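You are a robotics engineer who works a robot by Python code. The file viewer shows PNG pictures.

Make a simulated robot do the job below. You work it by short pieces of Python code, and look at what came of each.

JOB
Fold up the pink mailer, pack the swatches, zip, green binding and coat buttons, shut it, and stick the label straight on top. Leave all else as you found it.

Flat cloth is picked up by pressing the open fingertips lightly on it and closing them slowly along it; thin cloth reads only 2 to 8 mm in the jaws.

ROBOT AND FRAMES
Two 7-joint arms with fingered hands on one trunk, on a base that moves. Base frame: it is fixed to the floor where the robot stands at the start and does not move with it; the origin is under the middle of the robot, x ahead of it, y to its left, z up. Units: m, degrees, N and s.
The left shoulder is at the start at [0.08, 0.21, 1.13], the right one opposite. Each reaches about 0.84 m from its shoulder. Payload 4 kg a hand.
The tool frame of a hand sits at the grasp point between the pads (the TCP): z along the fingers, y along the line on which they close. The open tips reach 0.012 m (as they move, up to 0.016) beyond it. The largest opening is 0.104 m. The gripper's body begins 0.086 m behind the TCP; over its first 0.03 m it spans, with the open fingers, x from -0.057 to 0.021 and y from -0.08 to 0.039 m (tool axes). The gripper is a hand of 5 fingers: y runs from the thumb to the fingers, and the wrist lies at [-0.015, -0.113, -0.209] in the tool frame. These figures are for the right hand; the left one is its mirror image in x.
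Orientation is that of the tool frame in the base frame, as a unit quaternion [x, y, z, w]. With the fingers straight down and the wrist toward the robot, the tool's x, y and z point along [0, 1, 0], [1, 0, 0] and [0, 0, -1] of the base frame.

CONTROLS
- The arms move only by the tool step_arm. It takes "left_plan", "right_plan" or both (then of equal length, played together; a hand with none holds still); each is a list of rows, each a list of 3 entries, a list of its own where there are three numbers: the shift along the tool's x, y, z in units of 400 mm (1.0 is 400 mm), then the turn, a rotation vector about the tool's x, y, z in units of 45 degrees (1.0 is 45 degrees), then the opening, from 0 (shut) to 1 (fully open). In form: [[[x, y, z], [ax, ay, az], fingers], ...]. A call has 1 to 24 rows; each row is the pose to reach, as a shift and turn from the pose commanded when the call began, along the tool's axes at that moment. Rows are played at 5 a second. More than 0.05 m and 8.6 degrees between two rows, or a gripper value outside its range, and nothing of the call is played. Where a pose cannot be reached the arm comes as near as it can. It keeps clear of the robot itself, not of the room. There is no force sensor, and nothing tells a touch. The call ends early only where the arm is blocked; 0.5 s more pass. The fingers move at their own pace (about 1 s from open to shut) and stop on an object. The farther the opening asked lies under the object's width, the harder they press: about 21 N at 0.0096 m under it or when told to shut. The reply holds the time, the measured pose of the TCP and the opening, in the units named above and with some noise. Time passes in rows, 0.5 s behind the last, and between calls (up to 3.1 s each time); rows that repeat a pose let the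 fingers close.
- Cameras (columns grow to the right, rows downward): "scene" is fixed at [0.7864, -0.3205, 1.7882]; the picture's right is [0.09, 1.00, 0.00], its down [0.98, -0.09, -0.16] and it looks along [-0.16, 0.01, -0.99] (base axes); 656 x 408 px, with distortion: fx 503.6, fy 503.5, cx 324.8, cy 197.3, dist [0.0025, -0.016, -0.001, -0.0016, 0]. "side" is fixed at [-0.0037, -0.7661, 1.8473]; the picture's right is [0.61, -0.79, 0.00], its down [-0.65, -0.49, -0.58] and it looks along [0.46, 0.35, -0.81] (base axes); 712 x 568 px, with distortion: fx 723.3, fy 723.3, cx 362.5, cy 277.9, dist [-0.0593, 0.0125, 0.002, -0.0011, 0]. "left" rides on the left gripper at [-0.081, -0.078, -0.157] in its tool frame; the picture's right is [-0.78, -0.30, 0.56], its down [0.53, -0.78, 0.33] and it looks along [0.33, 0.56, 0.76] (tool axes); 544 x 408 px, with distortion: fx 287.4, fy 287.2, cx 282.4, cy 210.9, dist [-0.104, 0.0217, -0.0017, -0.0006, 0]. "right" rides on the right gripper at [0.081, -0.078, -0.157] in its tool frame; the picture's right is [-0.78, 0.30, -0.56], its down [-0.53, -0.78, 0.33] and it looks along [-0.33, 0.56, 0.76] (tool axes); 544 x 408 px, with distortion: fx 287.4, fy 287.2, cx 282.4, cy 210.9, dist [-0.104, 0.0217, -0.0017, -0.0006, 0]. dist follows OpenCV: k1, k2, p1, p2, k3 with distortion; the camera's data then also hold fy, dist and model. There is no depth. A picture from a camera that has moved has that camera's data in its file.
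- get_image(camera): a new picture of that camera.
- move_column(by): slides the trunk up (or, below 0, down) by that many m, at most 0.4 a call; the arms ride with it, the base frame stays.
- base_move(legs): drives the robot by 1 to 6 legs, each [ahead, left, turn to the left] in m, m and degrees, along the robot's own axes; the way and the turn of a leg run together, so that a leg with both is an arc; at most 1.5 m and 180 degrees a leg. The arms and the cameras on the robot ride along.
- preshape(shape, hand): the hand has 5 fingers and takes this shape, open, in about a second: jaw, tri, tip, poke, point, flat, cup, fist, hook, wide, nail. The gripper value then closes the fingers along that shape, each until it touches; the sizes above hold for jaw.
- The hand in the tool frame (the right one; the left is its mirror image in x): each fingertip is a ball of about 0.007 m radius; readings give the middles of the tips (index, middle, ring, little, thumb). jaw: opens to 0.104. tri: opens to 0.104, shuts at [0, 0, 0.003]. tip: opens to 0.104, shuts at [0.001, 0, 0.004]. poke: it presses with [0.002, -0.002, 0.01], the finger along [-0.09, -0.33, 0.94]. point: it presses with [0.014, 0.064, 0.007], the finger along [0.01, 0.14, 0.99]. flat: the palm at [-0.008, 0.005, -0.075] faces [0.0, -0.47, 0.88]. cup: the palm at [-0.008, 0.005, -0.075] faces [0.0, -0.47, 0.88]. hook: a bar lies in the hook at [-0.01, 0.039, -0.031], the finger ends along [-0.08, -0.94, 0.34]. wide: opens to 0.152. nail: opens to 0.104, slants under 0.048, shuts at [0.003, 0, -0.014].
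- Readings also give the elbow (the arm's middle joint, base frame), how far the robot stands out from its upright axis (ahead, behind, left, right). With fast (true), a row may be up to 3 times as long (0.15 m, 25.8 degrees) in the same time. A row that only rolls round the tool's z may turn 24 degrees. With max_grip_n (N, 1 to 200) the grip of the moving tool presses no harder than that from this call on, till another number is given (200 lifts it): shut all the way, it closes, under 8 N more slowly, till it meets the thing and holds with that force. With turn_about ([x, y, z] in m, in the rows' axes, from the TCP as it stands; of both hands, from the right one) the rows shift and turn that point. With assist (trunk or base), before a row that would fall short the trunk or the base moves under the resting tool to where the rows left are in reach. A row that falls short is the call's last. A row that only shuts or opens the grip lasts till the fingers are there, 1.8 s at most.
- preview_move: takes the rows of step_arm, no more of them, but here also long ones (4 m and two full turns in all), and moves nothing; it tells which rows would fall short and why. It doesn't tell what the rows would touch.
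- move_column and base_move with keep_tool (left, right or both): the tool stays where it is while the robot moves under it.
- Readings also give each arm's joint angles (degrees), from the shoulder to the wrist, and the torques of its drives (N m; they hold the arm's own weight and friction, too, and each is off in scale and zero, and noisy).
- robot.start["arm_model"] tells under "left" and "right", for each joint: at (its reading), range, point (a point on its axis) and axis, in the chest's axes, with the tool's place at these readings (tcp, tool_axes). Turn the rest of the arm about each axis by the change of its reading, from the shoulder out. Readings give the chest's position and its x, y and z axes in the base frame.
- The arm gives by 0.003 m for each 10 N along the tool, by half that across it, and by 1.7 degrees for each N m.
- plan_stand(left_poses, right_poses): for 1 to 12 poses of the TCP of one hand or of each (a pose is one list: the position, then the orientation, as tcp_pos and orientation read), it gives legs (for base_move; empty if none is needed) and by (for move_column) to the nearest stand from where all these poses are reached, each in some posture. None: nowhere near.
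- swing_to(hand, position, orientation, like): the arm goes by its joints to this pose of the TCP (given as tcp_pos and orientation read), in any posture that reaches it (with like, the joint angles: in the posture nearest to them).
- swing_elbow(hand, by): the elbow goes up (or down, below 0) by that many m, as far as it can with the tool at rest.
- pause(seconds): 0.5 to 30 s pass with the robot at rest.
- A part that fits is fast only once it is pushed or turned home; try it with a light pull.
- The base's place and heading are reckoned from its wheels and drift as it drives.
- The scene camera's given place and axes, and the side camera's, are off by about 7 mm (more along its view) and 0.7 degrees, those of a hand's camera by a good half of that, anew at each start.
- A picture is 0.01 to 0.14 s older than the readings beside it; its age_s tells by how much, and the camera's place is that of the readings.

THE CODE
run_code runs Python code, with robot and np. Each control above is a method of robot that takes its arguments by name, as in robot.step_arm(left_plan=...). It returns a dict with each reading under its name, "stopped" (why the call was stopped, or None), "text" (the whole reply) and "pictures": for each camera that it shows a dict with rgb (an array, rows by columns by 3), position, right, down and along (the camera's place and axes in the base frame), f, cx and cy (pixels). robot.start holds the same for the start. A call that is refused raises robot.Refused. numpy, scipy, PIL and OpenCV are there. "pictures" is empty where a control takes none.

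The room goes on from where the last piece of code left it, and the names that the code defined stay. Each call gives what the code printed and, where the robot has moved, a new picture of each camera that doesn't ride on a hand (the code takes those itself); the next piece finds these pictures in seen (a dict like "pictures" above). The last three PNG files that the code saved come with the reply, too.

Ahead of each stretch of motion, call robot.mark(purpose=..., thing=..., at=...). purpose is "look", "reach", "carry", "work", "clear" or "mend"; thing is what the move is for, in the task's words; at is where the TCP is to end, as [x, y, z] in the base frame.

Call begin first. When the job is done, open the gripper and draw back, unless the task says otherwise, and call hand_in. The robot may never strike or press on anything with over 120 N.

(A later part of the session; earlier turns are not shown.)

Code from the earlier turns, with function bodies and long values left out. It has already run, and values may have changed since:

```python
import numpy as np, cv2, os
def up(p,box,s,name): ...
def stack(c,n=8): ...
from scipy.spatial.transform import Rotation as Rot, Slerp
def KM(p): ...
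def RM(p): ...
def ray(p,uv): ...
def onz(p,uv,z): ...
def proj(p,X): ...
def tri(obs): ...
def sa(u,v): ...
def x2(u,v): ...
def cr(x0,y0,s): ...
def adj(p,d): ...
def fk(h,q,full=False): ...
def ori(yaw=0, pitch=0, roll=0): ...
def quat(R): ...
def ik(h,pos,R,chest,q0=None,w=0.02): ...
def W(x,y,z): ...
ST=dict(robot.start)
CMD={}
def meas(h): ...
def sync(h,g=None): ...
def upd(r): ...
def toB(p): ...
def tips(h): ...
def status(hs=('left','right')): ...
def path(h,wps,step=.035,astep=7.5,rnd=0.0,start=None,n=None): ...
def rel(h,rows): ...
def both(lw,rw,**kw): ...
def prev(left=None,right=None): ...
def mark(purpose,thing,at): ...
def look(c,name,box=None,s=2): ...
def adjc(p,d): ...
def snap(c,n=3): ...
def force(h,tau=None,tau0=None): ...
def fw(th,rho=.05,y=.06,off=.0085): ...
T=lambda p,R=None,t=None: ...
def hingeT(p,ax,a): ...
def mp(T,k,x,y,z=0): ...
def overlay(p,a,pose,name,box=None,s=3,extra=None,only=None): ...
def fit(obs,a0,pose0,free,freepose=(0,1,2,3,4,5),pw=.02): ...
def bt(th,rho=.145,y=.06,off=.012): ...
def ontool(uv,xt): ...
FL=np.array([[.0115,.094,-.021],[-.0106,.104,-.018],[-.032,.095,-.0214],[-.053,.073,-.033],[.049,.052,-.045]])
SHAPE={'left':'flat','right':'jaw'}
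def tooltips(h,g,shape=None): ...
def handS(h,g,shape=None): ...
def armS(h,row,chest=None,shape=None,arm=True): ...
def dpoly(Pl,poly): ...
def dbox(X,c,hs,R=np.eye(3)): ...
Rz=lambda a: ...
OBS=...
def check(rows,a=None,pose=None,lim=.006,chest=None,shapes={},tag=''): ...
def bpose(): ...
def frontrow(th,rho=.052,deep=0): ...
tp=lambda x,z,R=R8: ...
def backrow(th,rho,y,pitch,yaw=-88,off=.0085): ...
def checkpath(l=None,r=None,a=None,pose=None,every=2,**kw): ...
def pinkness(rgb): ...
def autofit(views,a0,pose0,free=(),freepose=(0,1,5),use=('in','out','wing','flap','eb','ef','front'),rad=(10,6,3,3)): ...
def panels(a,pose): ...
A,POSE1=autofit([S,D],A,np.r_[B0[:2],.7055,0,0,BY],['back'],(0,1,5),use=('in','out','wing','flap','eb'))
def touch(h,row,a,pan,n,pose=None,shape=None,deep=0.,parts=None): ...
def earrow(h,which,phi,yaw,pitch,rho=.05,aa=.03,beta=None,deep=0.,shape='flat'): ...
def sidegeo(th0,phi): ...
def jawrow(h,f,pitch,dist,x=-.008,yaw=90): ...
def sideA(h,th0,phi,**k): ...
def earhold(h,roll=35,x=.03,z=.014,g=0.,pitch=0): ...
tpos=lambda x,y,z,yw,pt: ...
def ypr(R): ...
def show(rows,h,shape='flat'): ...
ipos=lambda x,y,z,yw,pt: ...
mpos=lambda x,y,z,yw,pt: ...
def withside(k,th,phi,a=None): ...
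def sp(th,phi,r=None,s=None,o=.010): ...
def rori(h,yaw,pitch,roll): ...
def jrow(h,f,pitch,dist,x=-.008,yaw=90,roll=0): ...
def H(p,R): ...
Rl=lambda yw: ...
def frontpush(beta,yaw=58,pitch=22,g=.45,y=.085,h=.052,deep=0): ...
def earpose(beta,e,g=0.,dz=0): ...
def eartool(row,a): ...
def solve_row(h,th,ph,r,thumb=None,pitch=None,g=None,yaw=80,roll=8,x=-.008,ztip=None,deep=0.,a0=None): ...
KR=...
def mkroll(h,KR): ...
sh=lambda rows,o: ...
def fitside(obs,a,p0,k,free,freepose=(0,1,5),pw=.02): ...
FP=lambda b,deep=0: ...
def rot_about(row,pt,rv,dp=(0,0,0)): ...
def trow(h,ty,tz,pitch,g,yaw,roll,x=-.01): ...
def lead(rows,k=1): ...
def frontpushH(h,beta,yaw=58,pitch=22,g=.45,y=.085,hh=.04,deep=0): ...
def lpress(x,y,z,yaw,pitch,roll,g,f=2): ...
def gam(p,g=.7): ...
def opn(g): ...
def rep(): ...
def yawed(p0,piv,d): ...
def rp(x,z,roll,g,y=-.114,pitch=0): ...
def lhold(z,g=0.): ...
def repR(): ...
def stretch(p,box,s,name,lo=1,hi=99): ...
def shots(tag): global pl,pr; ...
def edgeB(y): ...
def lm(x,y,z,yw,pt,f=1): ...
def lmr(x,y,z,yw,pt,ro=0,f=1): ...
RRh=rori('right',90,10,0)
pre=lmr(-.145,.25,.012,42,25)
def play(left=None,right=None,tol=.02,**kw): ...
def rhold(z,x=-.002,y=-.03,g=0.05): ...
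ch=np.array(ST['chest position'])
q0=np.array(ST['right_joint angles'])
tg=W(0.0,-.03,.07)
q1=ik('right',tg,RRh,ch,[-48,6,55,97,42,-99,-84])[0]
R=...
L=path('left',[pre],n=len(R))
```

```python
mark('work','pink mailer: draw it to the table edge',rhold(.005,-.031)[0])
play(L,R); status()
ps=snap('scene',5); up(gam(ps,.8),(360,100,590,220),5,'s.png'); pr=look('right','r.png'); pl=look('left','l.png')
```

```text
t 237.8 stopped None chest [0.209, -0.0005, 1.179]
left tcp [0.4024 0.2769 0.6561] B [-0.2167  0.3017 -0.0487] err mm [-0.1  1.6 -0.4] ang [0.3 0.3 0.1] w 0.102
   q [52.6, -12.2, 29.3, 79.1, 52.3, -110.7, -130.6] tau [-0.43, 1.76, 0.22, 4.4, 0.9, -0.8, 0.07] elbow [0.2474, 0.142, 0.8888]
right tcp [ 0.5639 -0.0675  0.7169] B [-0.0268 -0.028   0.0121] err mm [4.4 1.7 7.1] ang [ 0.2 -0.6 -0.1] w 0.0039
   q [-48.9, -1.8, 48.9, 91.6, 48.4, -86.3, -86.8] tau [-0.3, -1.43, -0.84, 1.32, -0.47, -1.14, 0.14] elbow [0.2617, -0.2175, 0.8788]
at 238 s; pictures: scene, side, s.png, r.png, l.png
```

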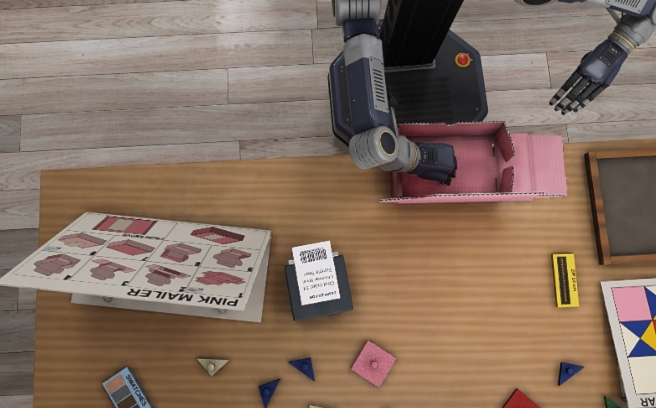

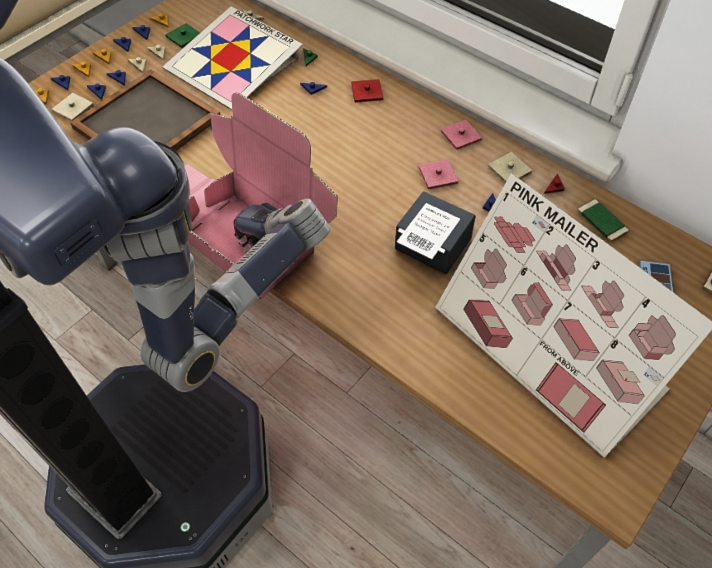

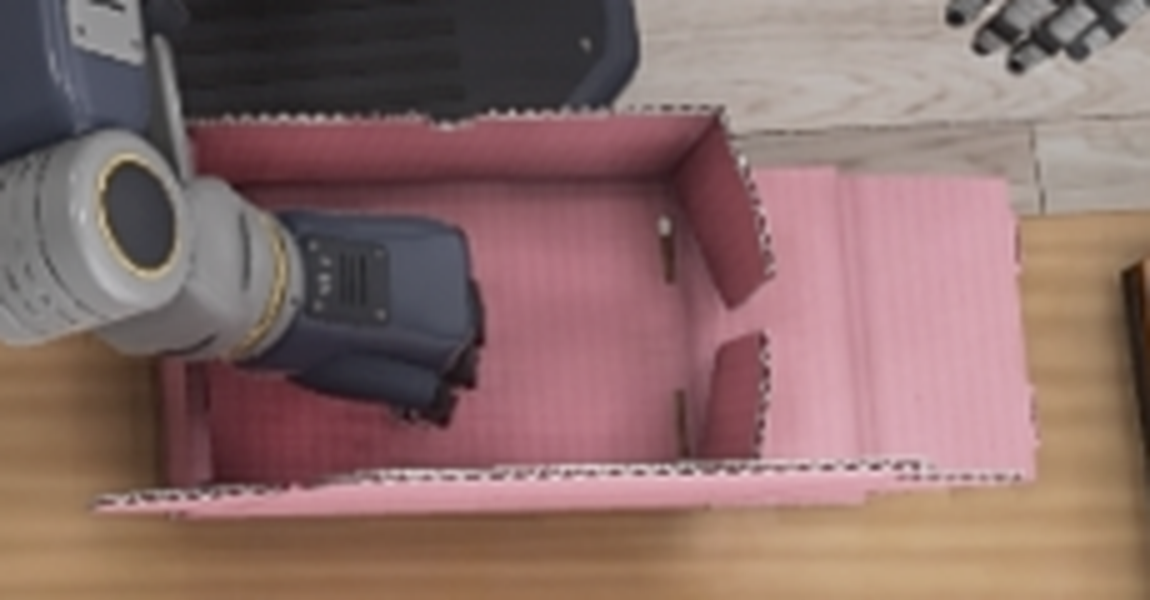

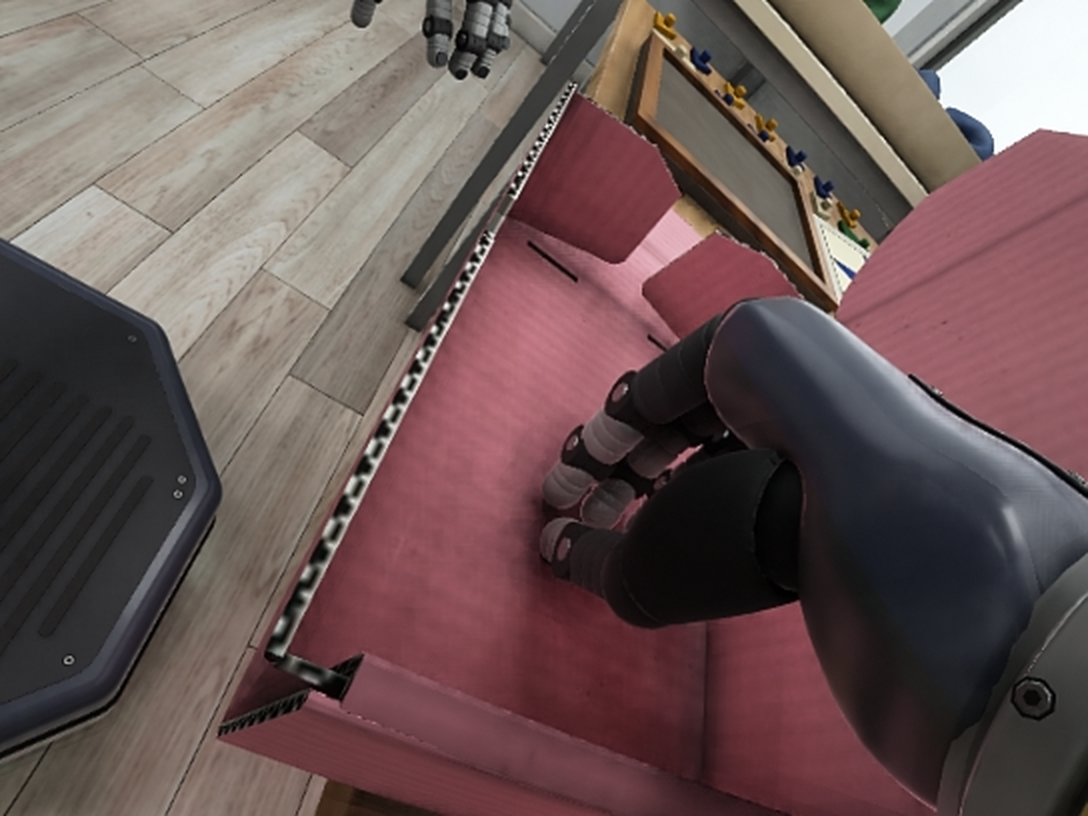

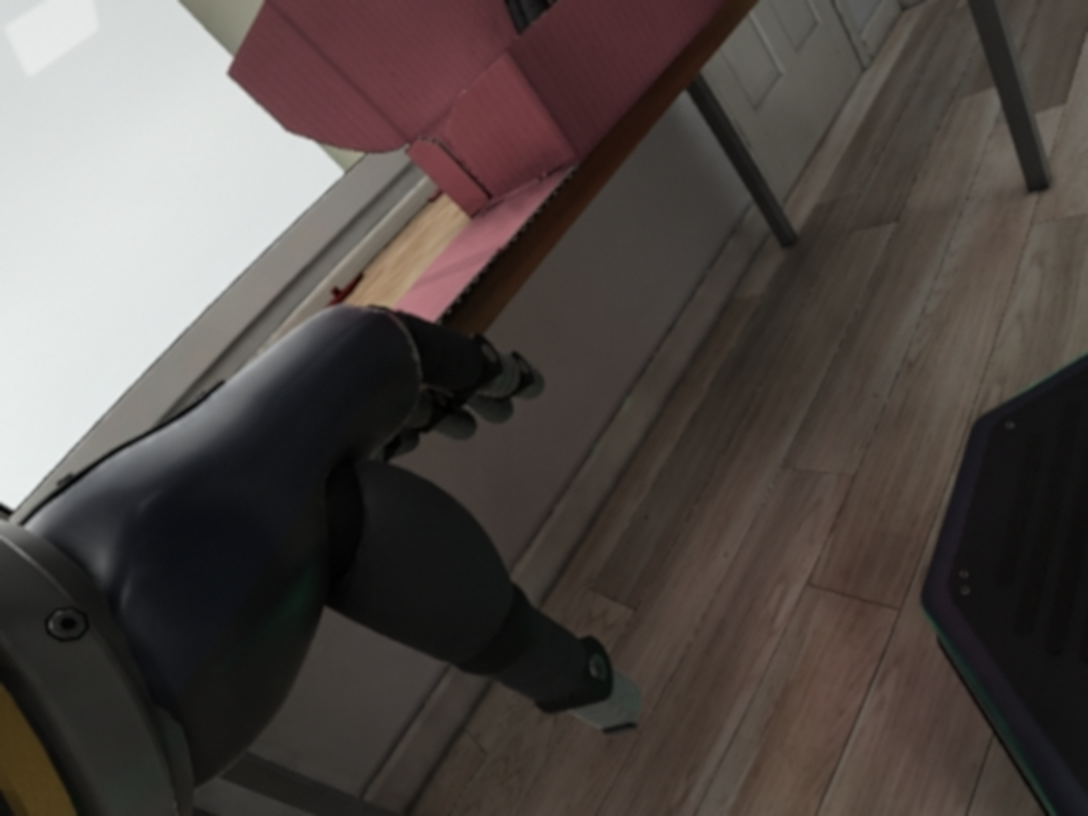

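```python
c=cr(360,100,5)
obs=[(ps,c(670,285),('base',-.0235,.1094)),(ps,c(680,391),('base',.0235,.1094)),(ps,c(722,107),('front',-.145,.1133,-.0014)),(ps,c(835,167),('outL',-.0755,.187)),(ps,c(1004,180),('inL',-.0678,.262)),(ps,c(1033,481),('inL',.0678,.262)),(ps,c(168,517),('outR',.0755,-.117,-.0028))]
p0=bpose();p0[0]-=.022
a,p1=fit(obs,A,p0,['front'],(0,1,5),pw=.02)
overlay(ps,a,p1,'s.png',(360,100,590,220),5)
pr=snap('right',4);overlay(gam(pr,.8),a,p1,'r.png',None,2)
B0=p1[:3].copy();BY=float(p1[5]); print([round(edgeB(y),4) for y in (-.117,0,.117,.245)],toB(CMD['right'][0]))
```

```text
{'front': np.float64(85.5)} [ 0.5729 -0.0382  0.7048  0.      0.     -3.7656] res [0.1 0.3 0.2 0.1 0.3 0.5 1.5]
[np.float64(-0.0362), np.float64(-0.0396), np.float64(-0.043), np.float64(-0.0467)] [-0.0113 -0.0318  0.005 ]
at 238 s; pictures: s.png, r.png
```

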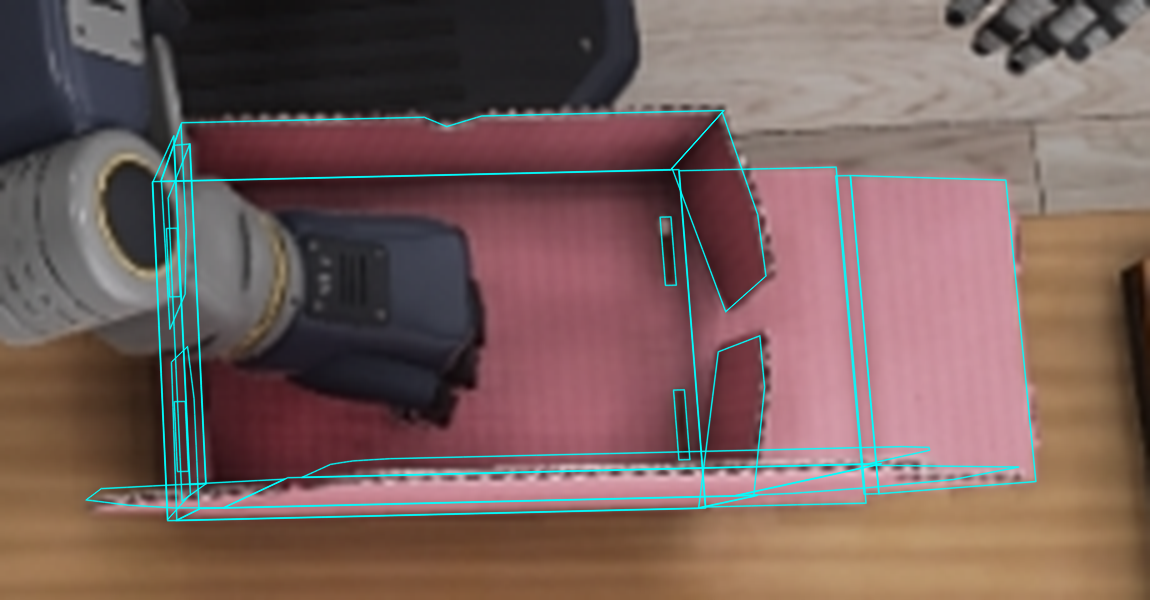

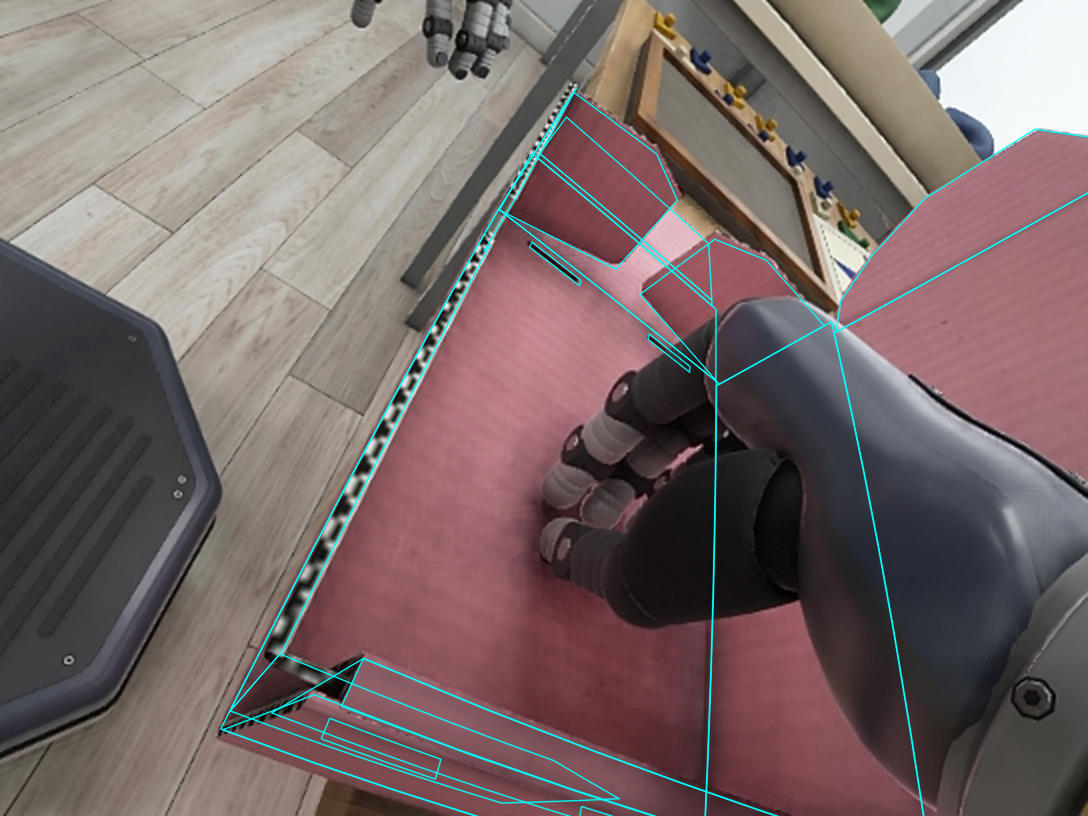

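```python
t=OBS['table'];OBS['table']=(t[0]+np.array([-.005,0,0]),t[1],t[2])
mark('reach','pink mailer: under the left side wall',lmr(-.095,.247,-.017,42,25)[0])
upd(robot.preshape(shape='flat',hand='left'));SHAPE['left']='flat';CMD['left'][2]=1.
r0=CMD['right']; rr=[r0[0]+Rz(BY)@np.array([-.009,0,0]),r0[1],r0[2]]
L=path('left',[lmr(-.098,.247,-.017,42,25)],n=3)
play(L,path('right',[rr],n=3))
print([toB(t).round(4) for t in tips('left')])
ps=snap('scene',5)
p0=bpose();p0[:3]=W(-.009,0,0)
overlay(ps,A,p0,'s.png',(360,100,620,220),4)
pl=snap('left',4);overlay(gam(pl,.7),A,p0,'l.png',(130,40,400,240),4,only=('outL','ribL','inL','front'))
```

```text
[array([-0.1198,  0.2397, -0.0178]), array([-0.0955,  0.2476, -0.0159]), array([-0.0881,  0.2717, -0.015 ]), array([-0.0948,  0.3036, -0.0181]), array([-0.1737,  0.2472, -0.0115])]
at 240 s; pictures: scene, side, s.png, l.png
```

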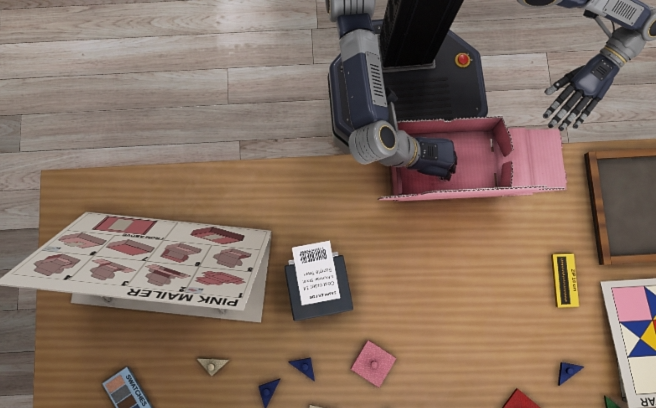

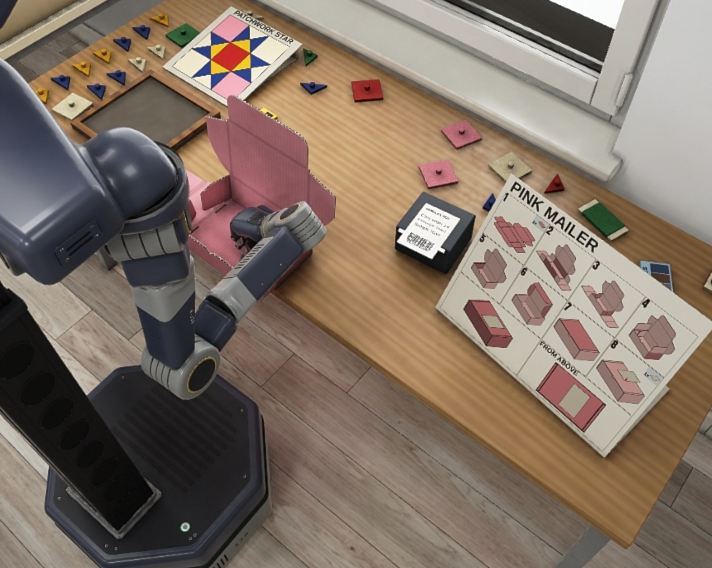

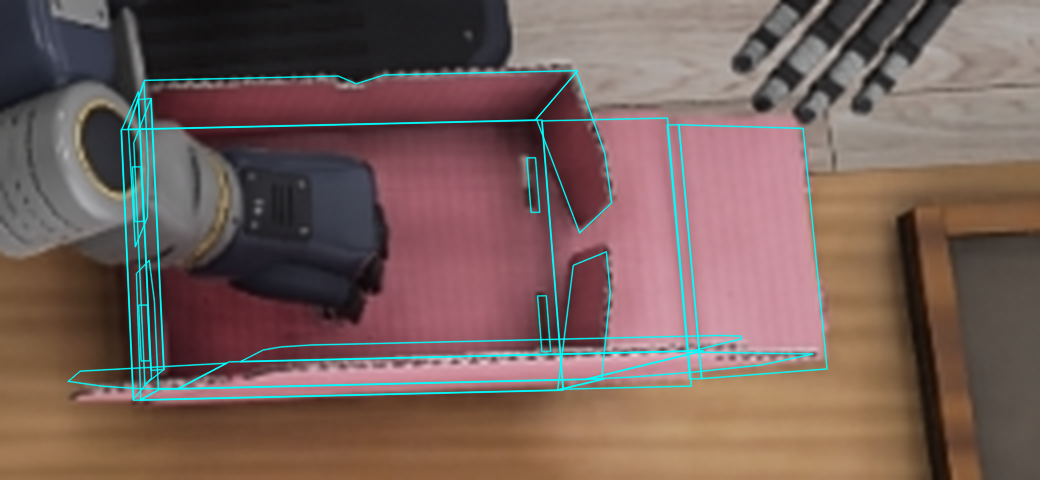

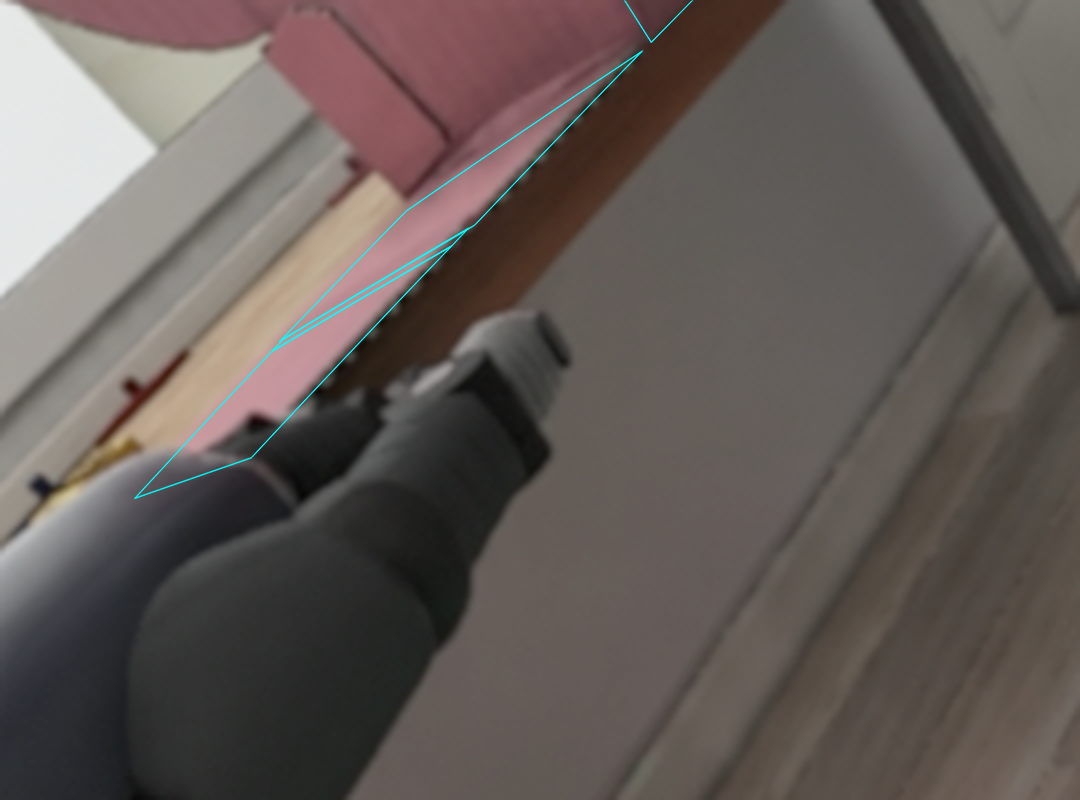

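```python
c=cr(360,100,4)
obs=[(ps,c(526,157),('base',-.0545,.1094)),(ps,c(540,293),('base',.0235,.1094)),(ps,c(574,67),('front',-.145,.1133,-.0014)),(ps,c(799,119),('inL',-.0678,.262)),(ps,c(826,362),('inL',.0678,.262)),(ps,c(146,79),('front',-.145,-.1133,-.0014))]
a,p1=fit(obs,A,p0,[],(0,1,5),pw=.02)
B0=p1[:3].copy();BY=float(p1[5]); print([round(edgeB(y),4) for y in (-.117,0,.117,.245)],toB(CMD['right'][0]))
LL=[(10,8,.052,None,-.056,44,24),(25,20,.052,None,-.048,48,19),(42,35,.051,None,-.035,54,12),(57,50,.047,None,-.02,60,7),(68,45,.018,None,-.008,64,5),(80,22,None,.06,-.001,67,3),(100,22,None,.054,.002,68,2)]
def lrow(th,ph,r,s,x,yw,pt):
    yz=sp(th,ph,r,s);return lmr(x,yz[0],yz[1],yw,pt)
K=[lmr(-.057,.246,-.017,42,25)]+[lrow(*k) for k in LL]
for k,row in zip([(0,0)]+LL,K):
    print(toB(row[0]+row[1]@(FL[1]*[-1,1,1])).round(3),end=' ');check({'left':row,'right':CMD['right']},withside('L',k[0],k[1]),bpose(),lim=.004,tag=k[0])
```

```text
{} [ 0.5639 -0.0382  0.7048  0.      0.     -3.0392] res [0.6 0.2 0.5 0.8 0.1 1.3]
[np.float64(-0.0335), np.float64(-0.0355), np.float64(-0.0374), np.float64(-0.0395)] [-0.0117 -0.0311  0.005 ]
[-0.057  0.246 -0.017] 0 l/table:ringTip+3 | l/inL:middle+4 | r/table:thumbTip-4,middleTip-1,indexTip-1,ringTip+3 | r/base:thumbTip-7,middleTip-4,indexTip-4,ringTip-0 | hands indexTip-middle 240
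[-0.056  0.244  0.02 ] 10 l/inL:middle-0,middleTip+0,indexTip+4 | r/table:thumbTip-4,middleTip-1,indexTip-1,ringTip+3 | r/base:thumbTip-7,middleTip-4,indexTip-4,ringTip-0 | hands indexTip-middle 234
[-0.048  0.229  0.063] 25 l/inL:indexTip-4,middleTip+0,middle+4 | r/table:thumbTip-4,middleTip-1,indexTip-1,ringTip+3 | r/base:thumbTip-7,middleTip-4,indexTip-4,ringTip-0 | hands indexTip-middle 218
[-0.035  0.193  0.1  ] 42 l/inL:indexTip-4,middleTip+0,index+3 | r/table:thumbTip-4,middleTip-1,indexTip-1,ringTip+3 | r/base:thumbTip-7,middleTip-4,indexTip-4,ringTip-0 | hands middleTip-middle 187
[-0.02   0.152  0.113] 57 l/inL:indexTip-1,middleTip+0 | r/table:thumbTip-4,middleTip-1,indexTip-1,ringTip+3 | r/base:thumbTip-7,middleTip-4,indexTip-4,ringTip-0 | hands middleTip-middle 149
[-0.008  0.145  0.091] 68 l/inL:middleTip+0,indexTip+1 | r/table:thumbTip-4,middleTip-1,indexTip-1,ringTip+3 | r/base:thumbTip-7,middleTip-4,indexTip-4,ringTip-0 | hands middleTip-middle 136
[-0.001  0.137  0.057] 80 l/efL:indexTip+1 | l/outL:middleTip+0,indexTip+0 | l/ribL:indexTip+3 | r/table:thumbTip-4,middleTip-1,indexTip-1,ringTip+3 | r/base:thumbTip-7,middleTip-4,indexTip-4,ringTip-0 | hands middleTip-middle 122
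[0.002 0.117 0.055] 100 l/efL:index-6,indexTip+2 | l/ebL:ringTip-0 | l/outL:middleTip+0,indexTip+2 | r/table:thumbTip-4,middleTip-1,indexTip-1,ringTip+3 | r/base:thumbTip-7,middleTip-4,indexTip-4,ringTip-0 | hands middleTip-middle 102
at 240 s; pictures: none, as the robot has not moved
```

```python
pr0=snap('right',4)
r0=CMD['right']; rr=[r0[0]+np.array([0,0,-.003]),r0[1],r0[2]]
L=path('left',[K[0]],step=.016)+path('left',K[1:3]+[lrow(34,28,.052,None,-.041,51,15)],start=K[0],step=.018,rnd=.5)
mark('work','pink mailer: fold up the left side wall',K[-1][0])
play(L,[rr]); pr=snap('right',4); ps=snap('scene',4)
overlay(gam(pr,.8),withside('L',34,28),bpose(),'r.png',None,2,only=('outL','ribL','inL','front','efL','ebL'))
overlay(ps,withside('L',34,28),bpose(),'s.png',(360,100,620,220),4)
```

```text
at 242 s; pictures: scene, side, r.png, s.png
```

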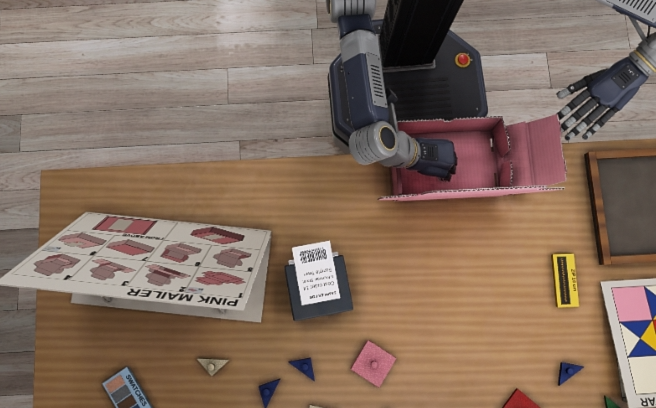

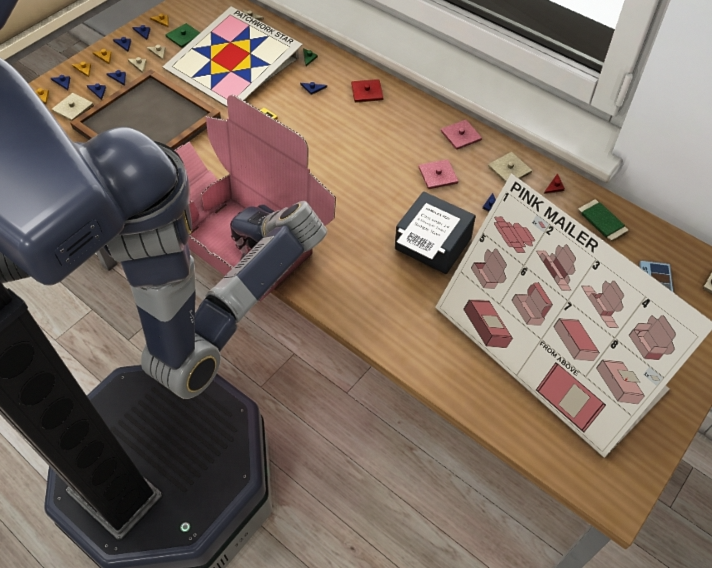

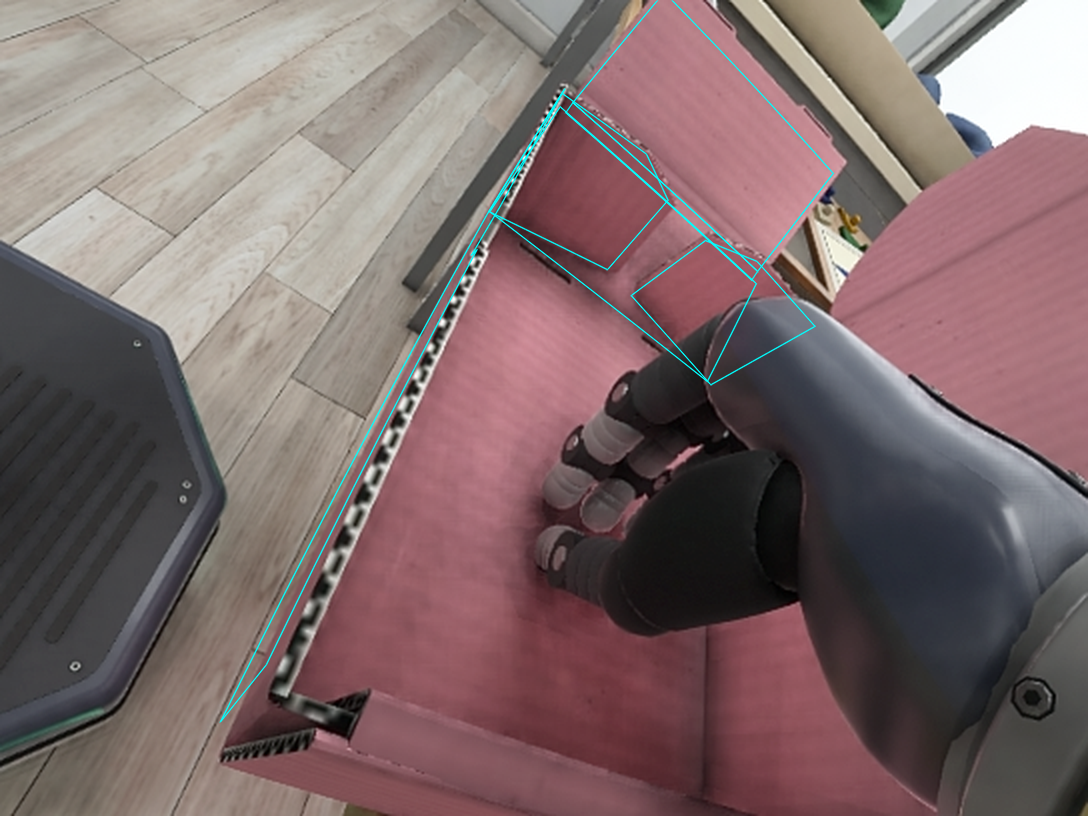

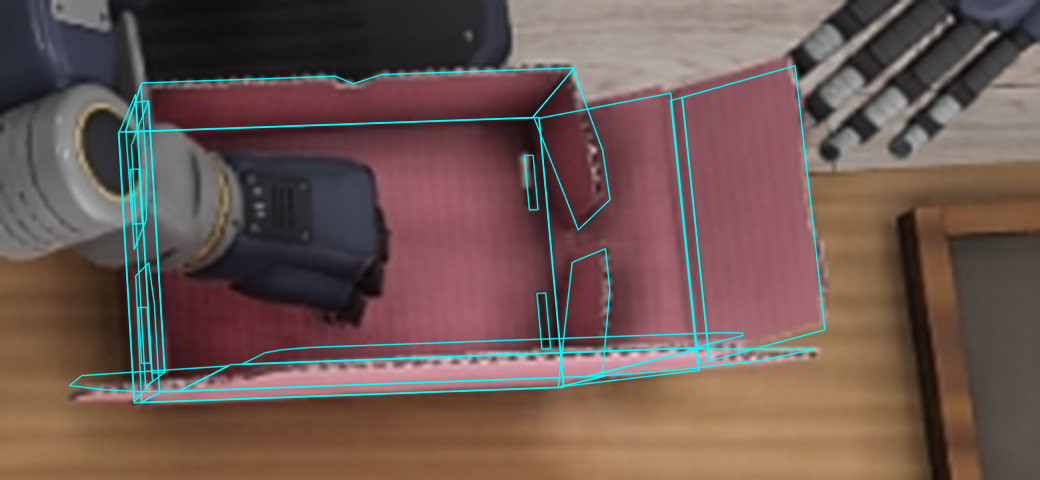

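```python
L=path('left',K[3:],step=.016,rnd=.5)
play(L); pr=snap('right',4); ps=snap('scene',4)
a=withside('L',100,22);a.update(efL=95,ebL=95)
overlay(gam(pr,.8),a,bpose(),'r.png',None,2,only=('outL','ribL','inL','front','efL','ebL'))
overlay(ps,a,bpose(),'s.png',(360,100,620,220),4); print([toB(t).round(4) for t in tips('left')])
```

```text
[array([-0.0211,  0.1177,  0.0723]), array([0.0035, 0.1199, 0.061 ]), array([0.0189, 0.1371, 0.0655]), array([0.0327, 0.1666, 0.0726]), array([-0.0642,  0.148 ,  0.0859])]
at 245 s; pictures: scene, side, r.png, s.png
```

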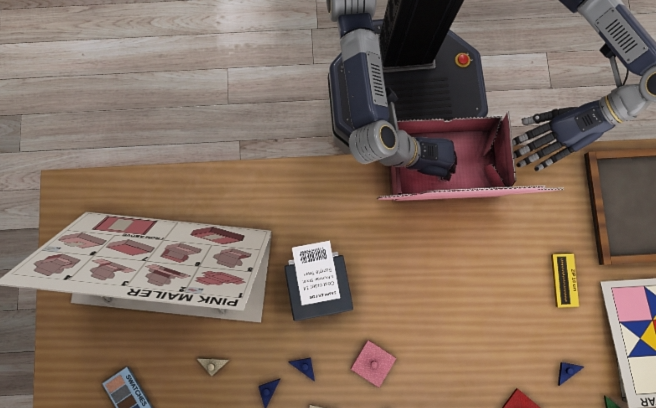

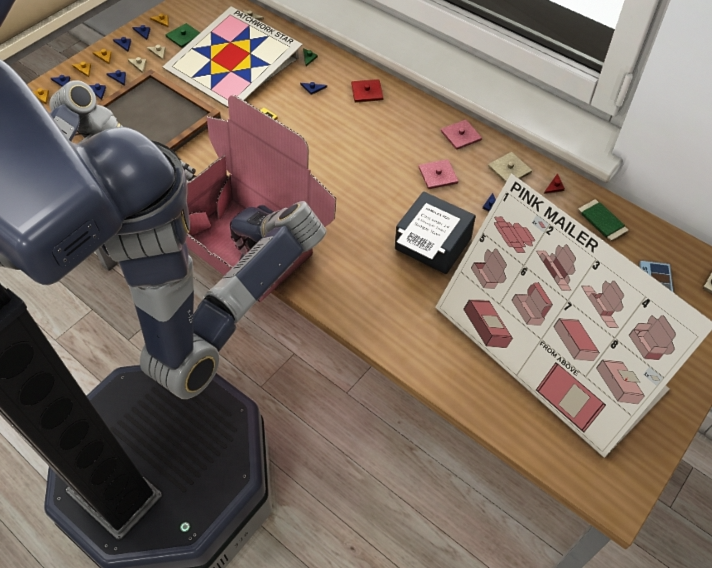

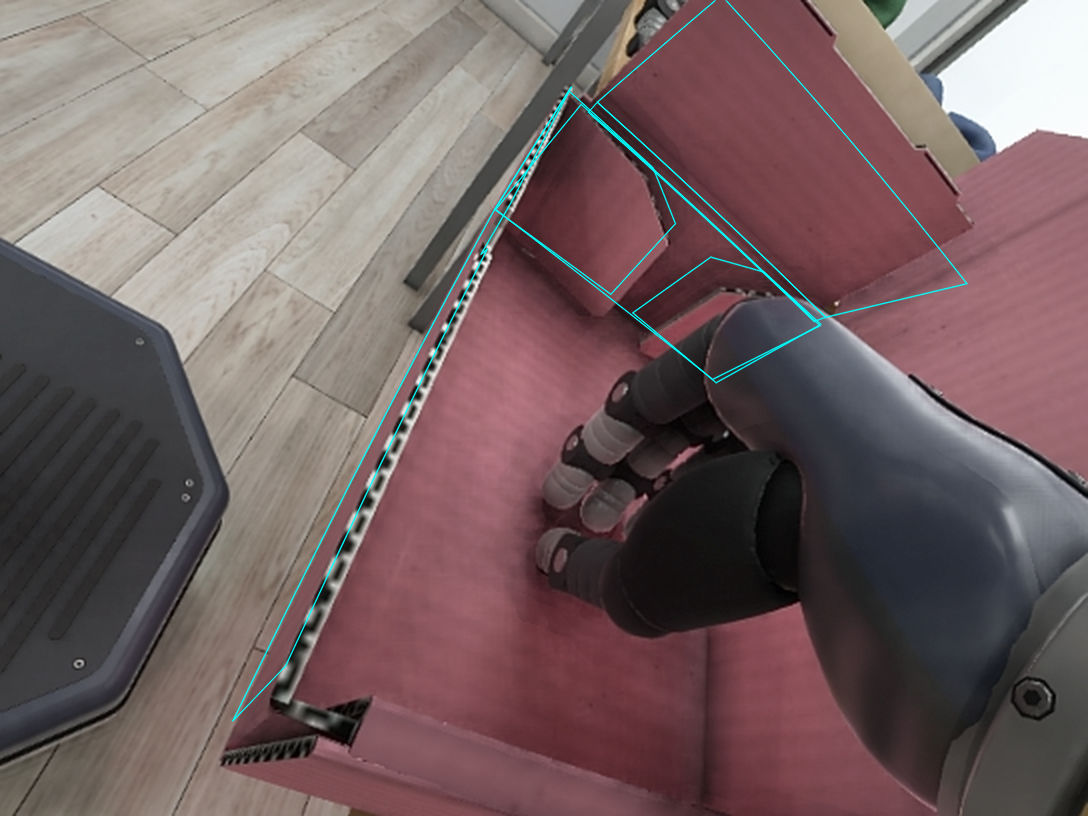

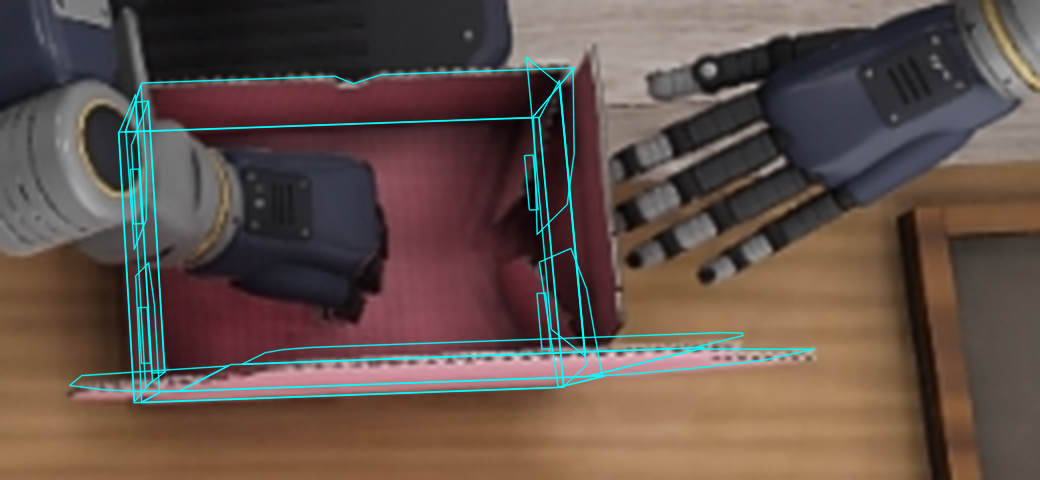

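```python
A.update(efL=88,ebL=88)
row=[CMD['left'][0],CMD['left'][1],1.]
print(toB(row[0]).round(3),[toB(t).round(3) for t in row[0]+tooltips('left',1,'jaw')@row[1].T])
for th in (80,70,65,60): check({'left':row},withside('L',th,3),bpose(),shapes={'left':'jaw'},lim=.012,tag=th)
SHAPE['left']='jaw'
KL=[dict(th=62,ph=12,r=.012,pitch=14,g=.85,yaw=62,roll=6,x=-.012),
    dict(th=62,ph=16,r=.04,pitch=24,g=.7,yaw=56,roll=12,x=-.014),
    dict(th=72,ph=34,r=.052,pitch=28,g=.55,yaw=60,roll=15,x=-.014),
    dict(th=82,ph=50,r=.053,pitch=28,g=.52,yaw=68,roll=14,x=-.012),
    dict(th=86,ph=70,r=.052,thumb=(.136,.066),yaw=75,roll=12,x=-.01)]+KR[5:]
RR,RA=mkroll('left',KL)
SHAPE['left']='flat'
```

```text
[-0.047  0.209  0.033] [array([-0.03 ,  0.152,  0.032]), array([-0.014,  0.159,  0.031]), array([0.002, 0.164, 0.035]), array([0.014, 0.173, 0.054]), array([-0.069,  0.265,  0.029])]
80 
70 l/outL:middle+6,index+12 | l/ribL:middle+5,index+12 | l/inL:middle+5
65 l/outL:middle+0,index+6,indexTip+8,ring+11 | l/ribL:middle-0,index+6,ring+10 | l/inL:middle-2,index+5,palm+8,ring+9
60 l/outL:middle-6,index-0,indexTip+5,ring+6 | l/ribL:middle-6,index-0,ring+4,littleTip+12 | l/inL:middle-9,palm-4,index-3,ring+1
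[-0.012  0.215  0.063] [-62.  17.   5.] 0.85 [-22. -12.  44. 104.  62. -87. -88.] 12 l/inL:middle+1,index+2,indexTip+4
[-0.014  0.209  0.084] [-55.  31.  10.] 0.7 [-12. -19.  37. 104.  79. -79. -98.] 16 l/inL:index+1,indexTip+2,middle+5
[-0.014  0.167  0.109] [-59.  36.  13.] 0.55 [ -13.  -21.   31.  107.   84.  -76. -101.] 34 l/inL:indexTip+1,index+5
[-0.012  0.129  0.108] [-67.  33.  13.] 0.52 [-21. -18.  31. 107.  79. -76. -97.] 50 l/inL:indexTip+1
[-0.01   0.107  0.09 ] [-75.  36.  12.] 0.56 [ -26.  -12.   35.   98.   81.  -82. -102.] 70 l/outL:thumbTip+5 | l/ribL:thumbTip+5 | l/inL:indexTip+1,middleTip+6
[-0.008  0.098  0.074] [-80.  26.  10.] 0.56 [-33.  -9.  37.  99.  68. -83. -95.] 90 l/efL:thumbTip+5 | l/outL:thumbTip+2 | l/inL:indexTip+1,middleTip+4
[-0.009  0.095  0.059] [-83.  13.   9.] 0.49 [-38.  -6.  35. 102.  53. -83. -87.] 115 l/efL:thumbTip+1 | l/outL:thumbTip+0 | l/inL:indexTip+1,middleTip+3
[-0.009  0.099  0.046] [-87.   3.   6.] 0.37 [-43.  -1.  37. 101.  39. -90. -82.] 140 l/efL:thumbTip+1 | l/outL:thumbTip-0 | l/inL:indexTip+1,middleTip+2,ringTip+5
[-0.009  0.105  0.037] [-89.  -3.   4.] 0.26 [-44.   2.  37.  99.  33. -93. -82.] 160 l/efL:thumbTip+1 | l/outL:thumbTip-0,thumb+6 | l/inL:indexTip+1,middleTip+1,ringTip+4
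[-0.009  0.111  0.031] [-90.  -5.   3.] 0.15 [-44.   3.  37.  98.  30. -94. -83.] 176 l/efL:thumbTip+1 | l/outL:thumbTip-0,thumb+6 | l/inL:indexTip+1,middleTip+1,ringTip+3
at 245 s; pictures: none, as the robot has not moved
```

```python
mark('work','pink mailer: roll the left inner wall in',RR[5][0])
upd(robot.preshape(shape='jaw',hand='left'));SHAPE['left']='jaw';CMD['left'][2]=1.
L=lead(path('left',RR[:3],step=.014,astep=5,rnd=.5))
play(L); pr=snap('right',4); ps=snap('scene',4); pl=snap('left',3)
overlay(gam(pr,.8),RA[2],bpose(),'r.png',None,2,only=('outL','ribL','inL','front','efL','ebL'))
overlay(ps,RA[2],bpose(),'s.png',(360,100,620,220),4);overlay(gam(pl,.8),RA[2],bpose(),'l.png',None,2,only=('outL','ribL','inL','front','efL','ebL'))
print([toB(t).round(4) for t in tips('left')])
```

```text
[array([-0.006 ,  0.1331,  0.1249]), array([0.0085, 0.1434, 0.1274]), array([0.0201, 0.1522, 0.134 ]), array([0.0291, 0.1628, 0.1494]), array([-0.0226,  0.1918,  0.086 ])]
at 249 s; pictures: scene, side, r.png, s.png, l.png
```

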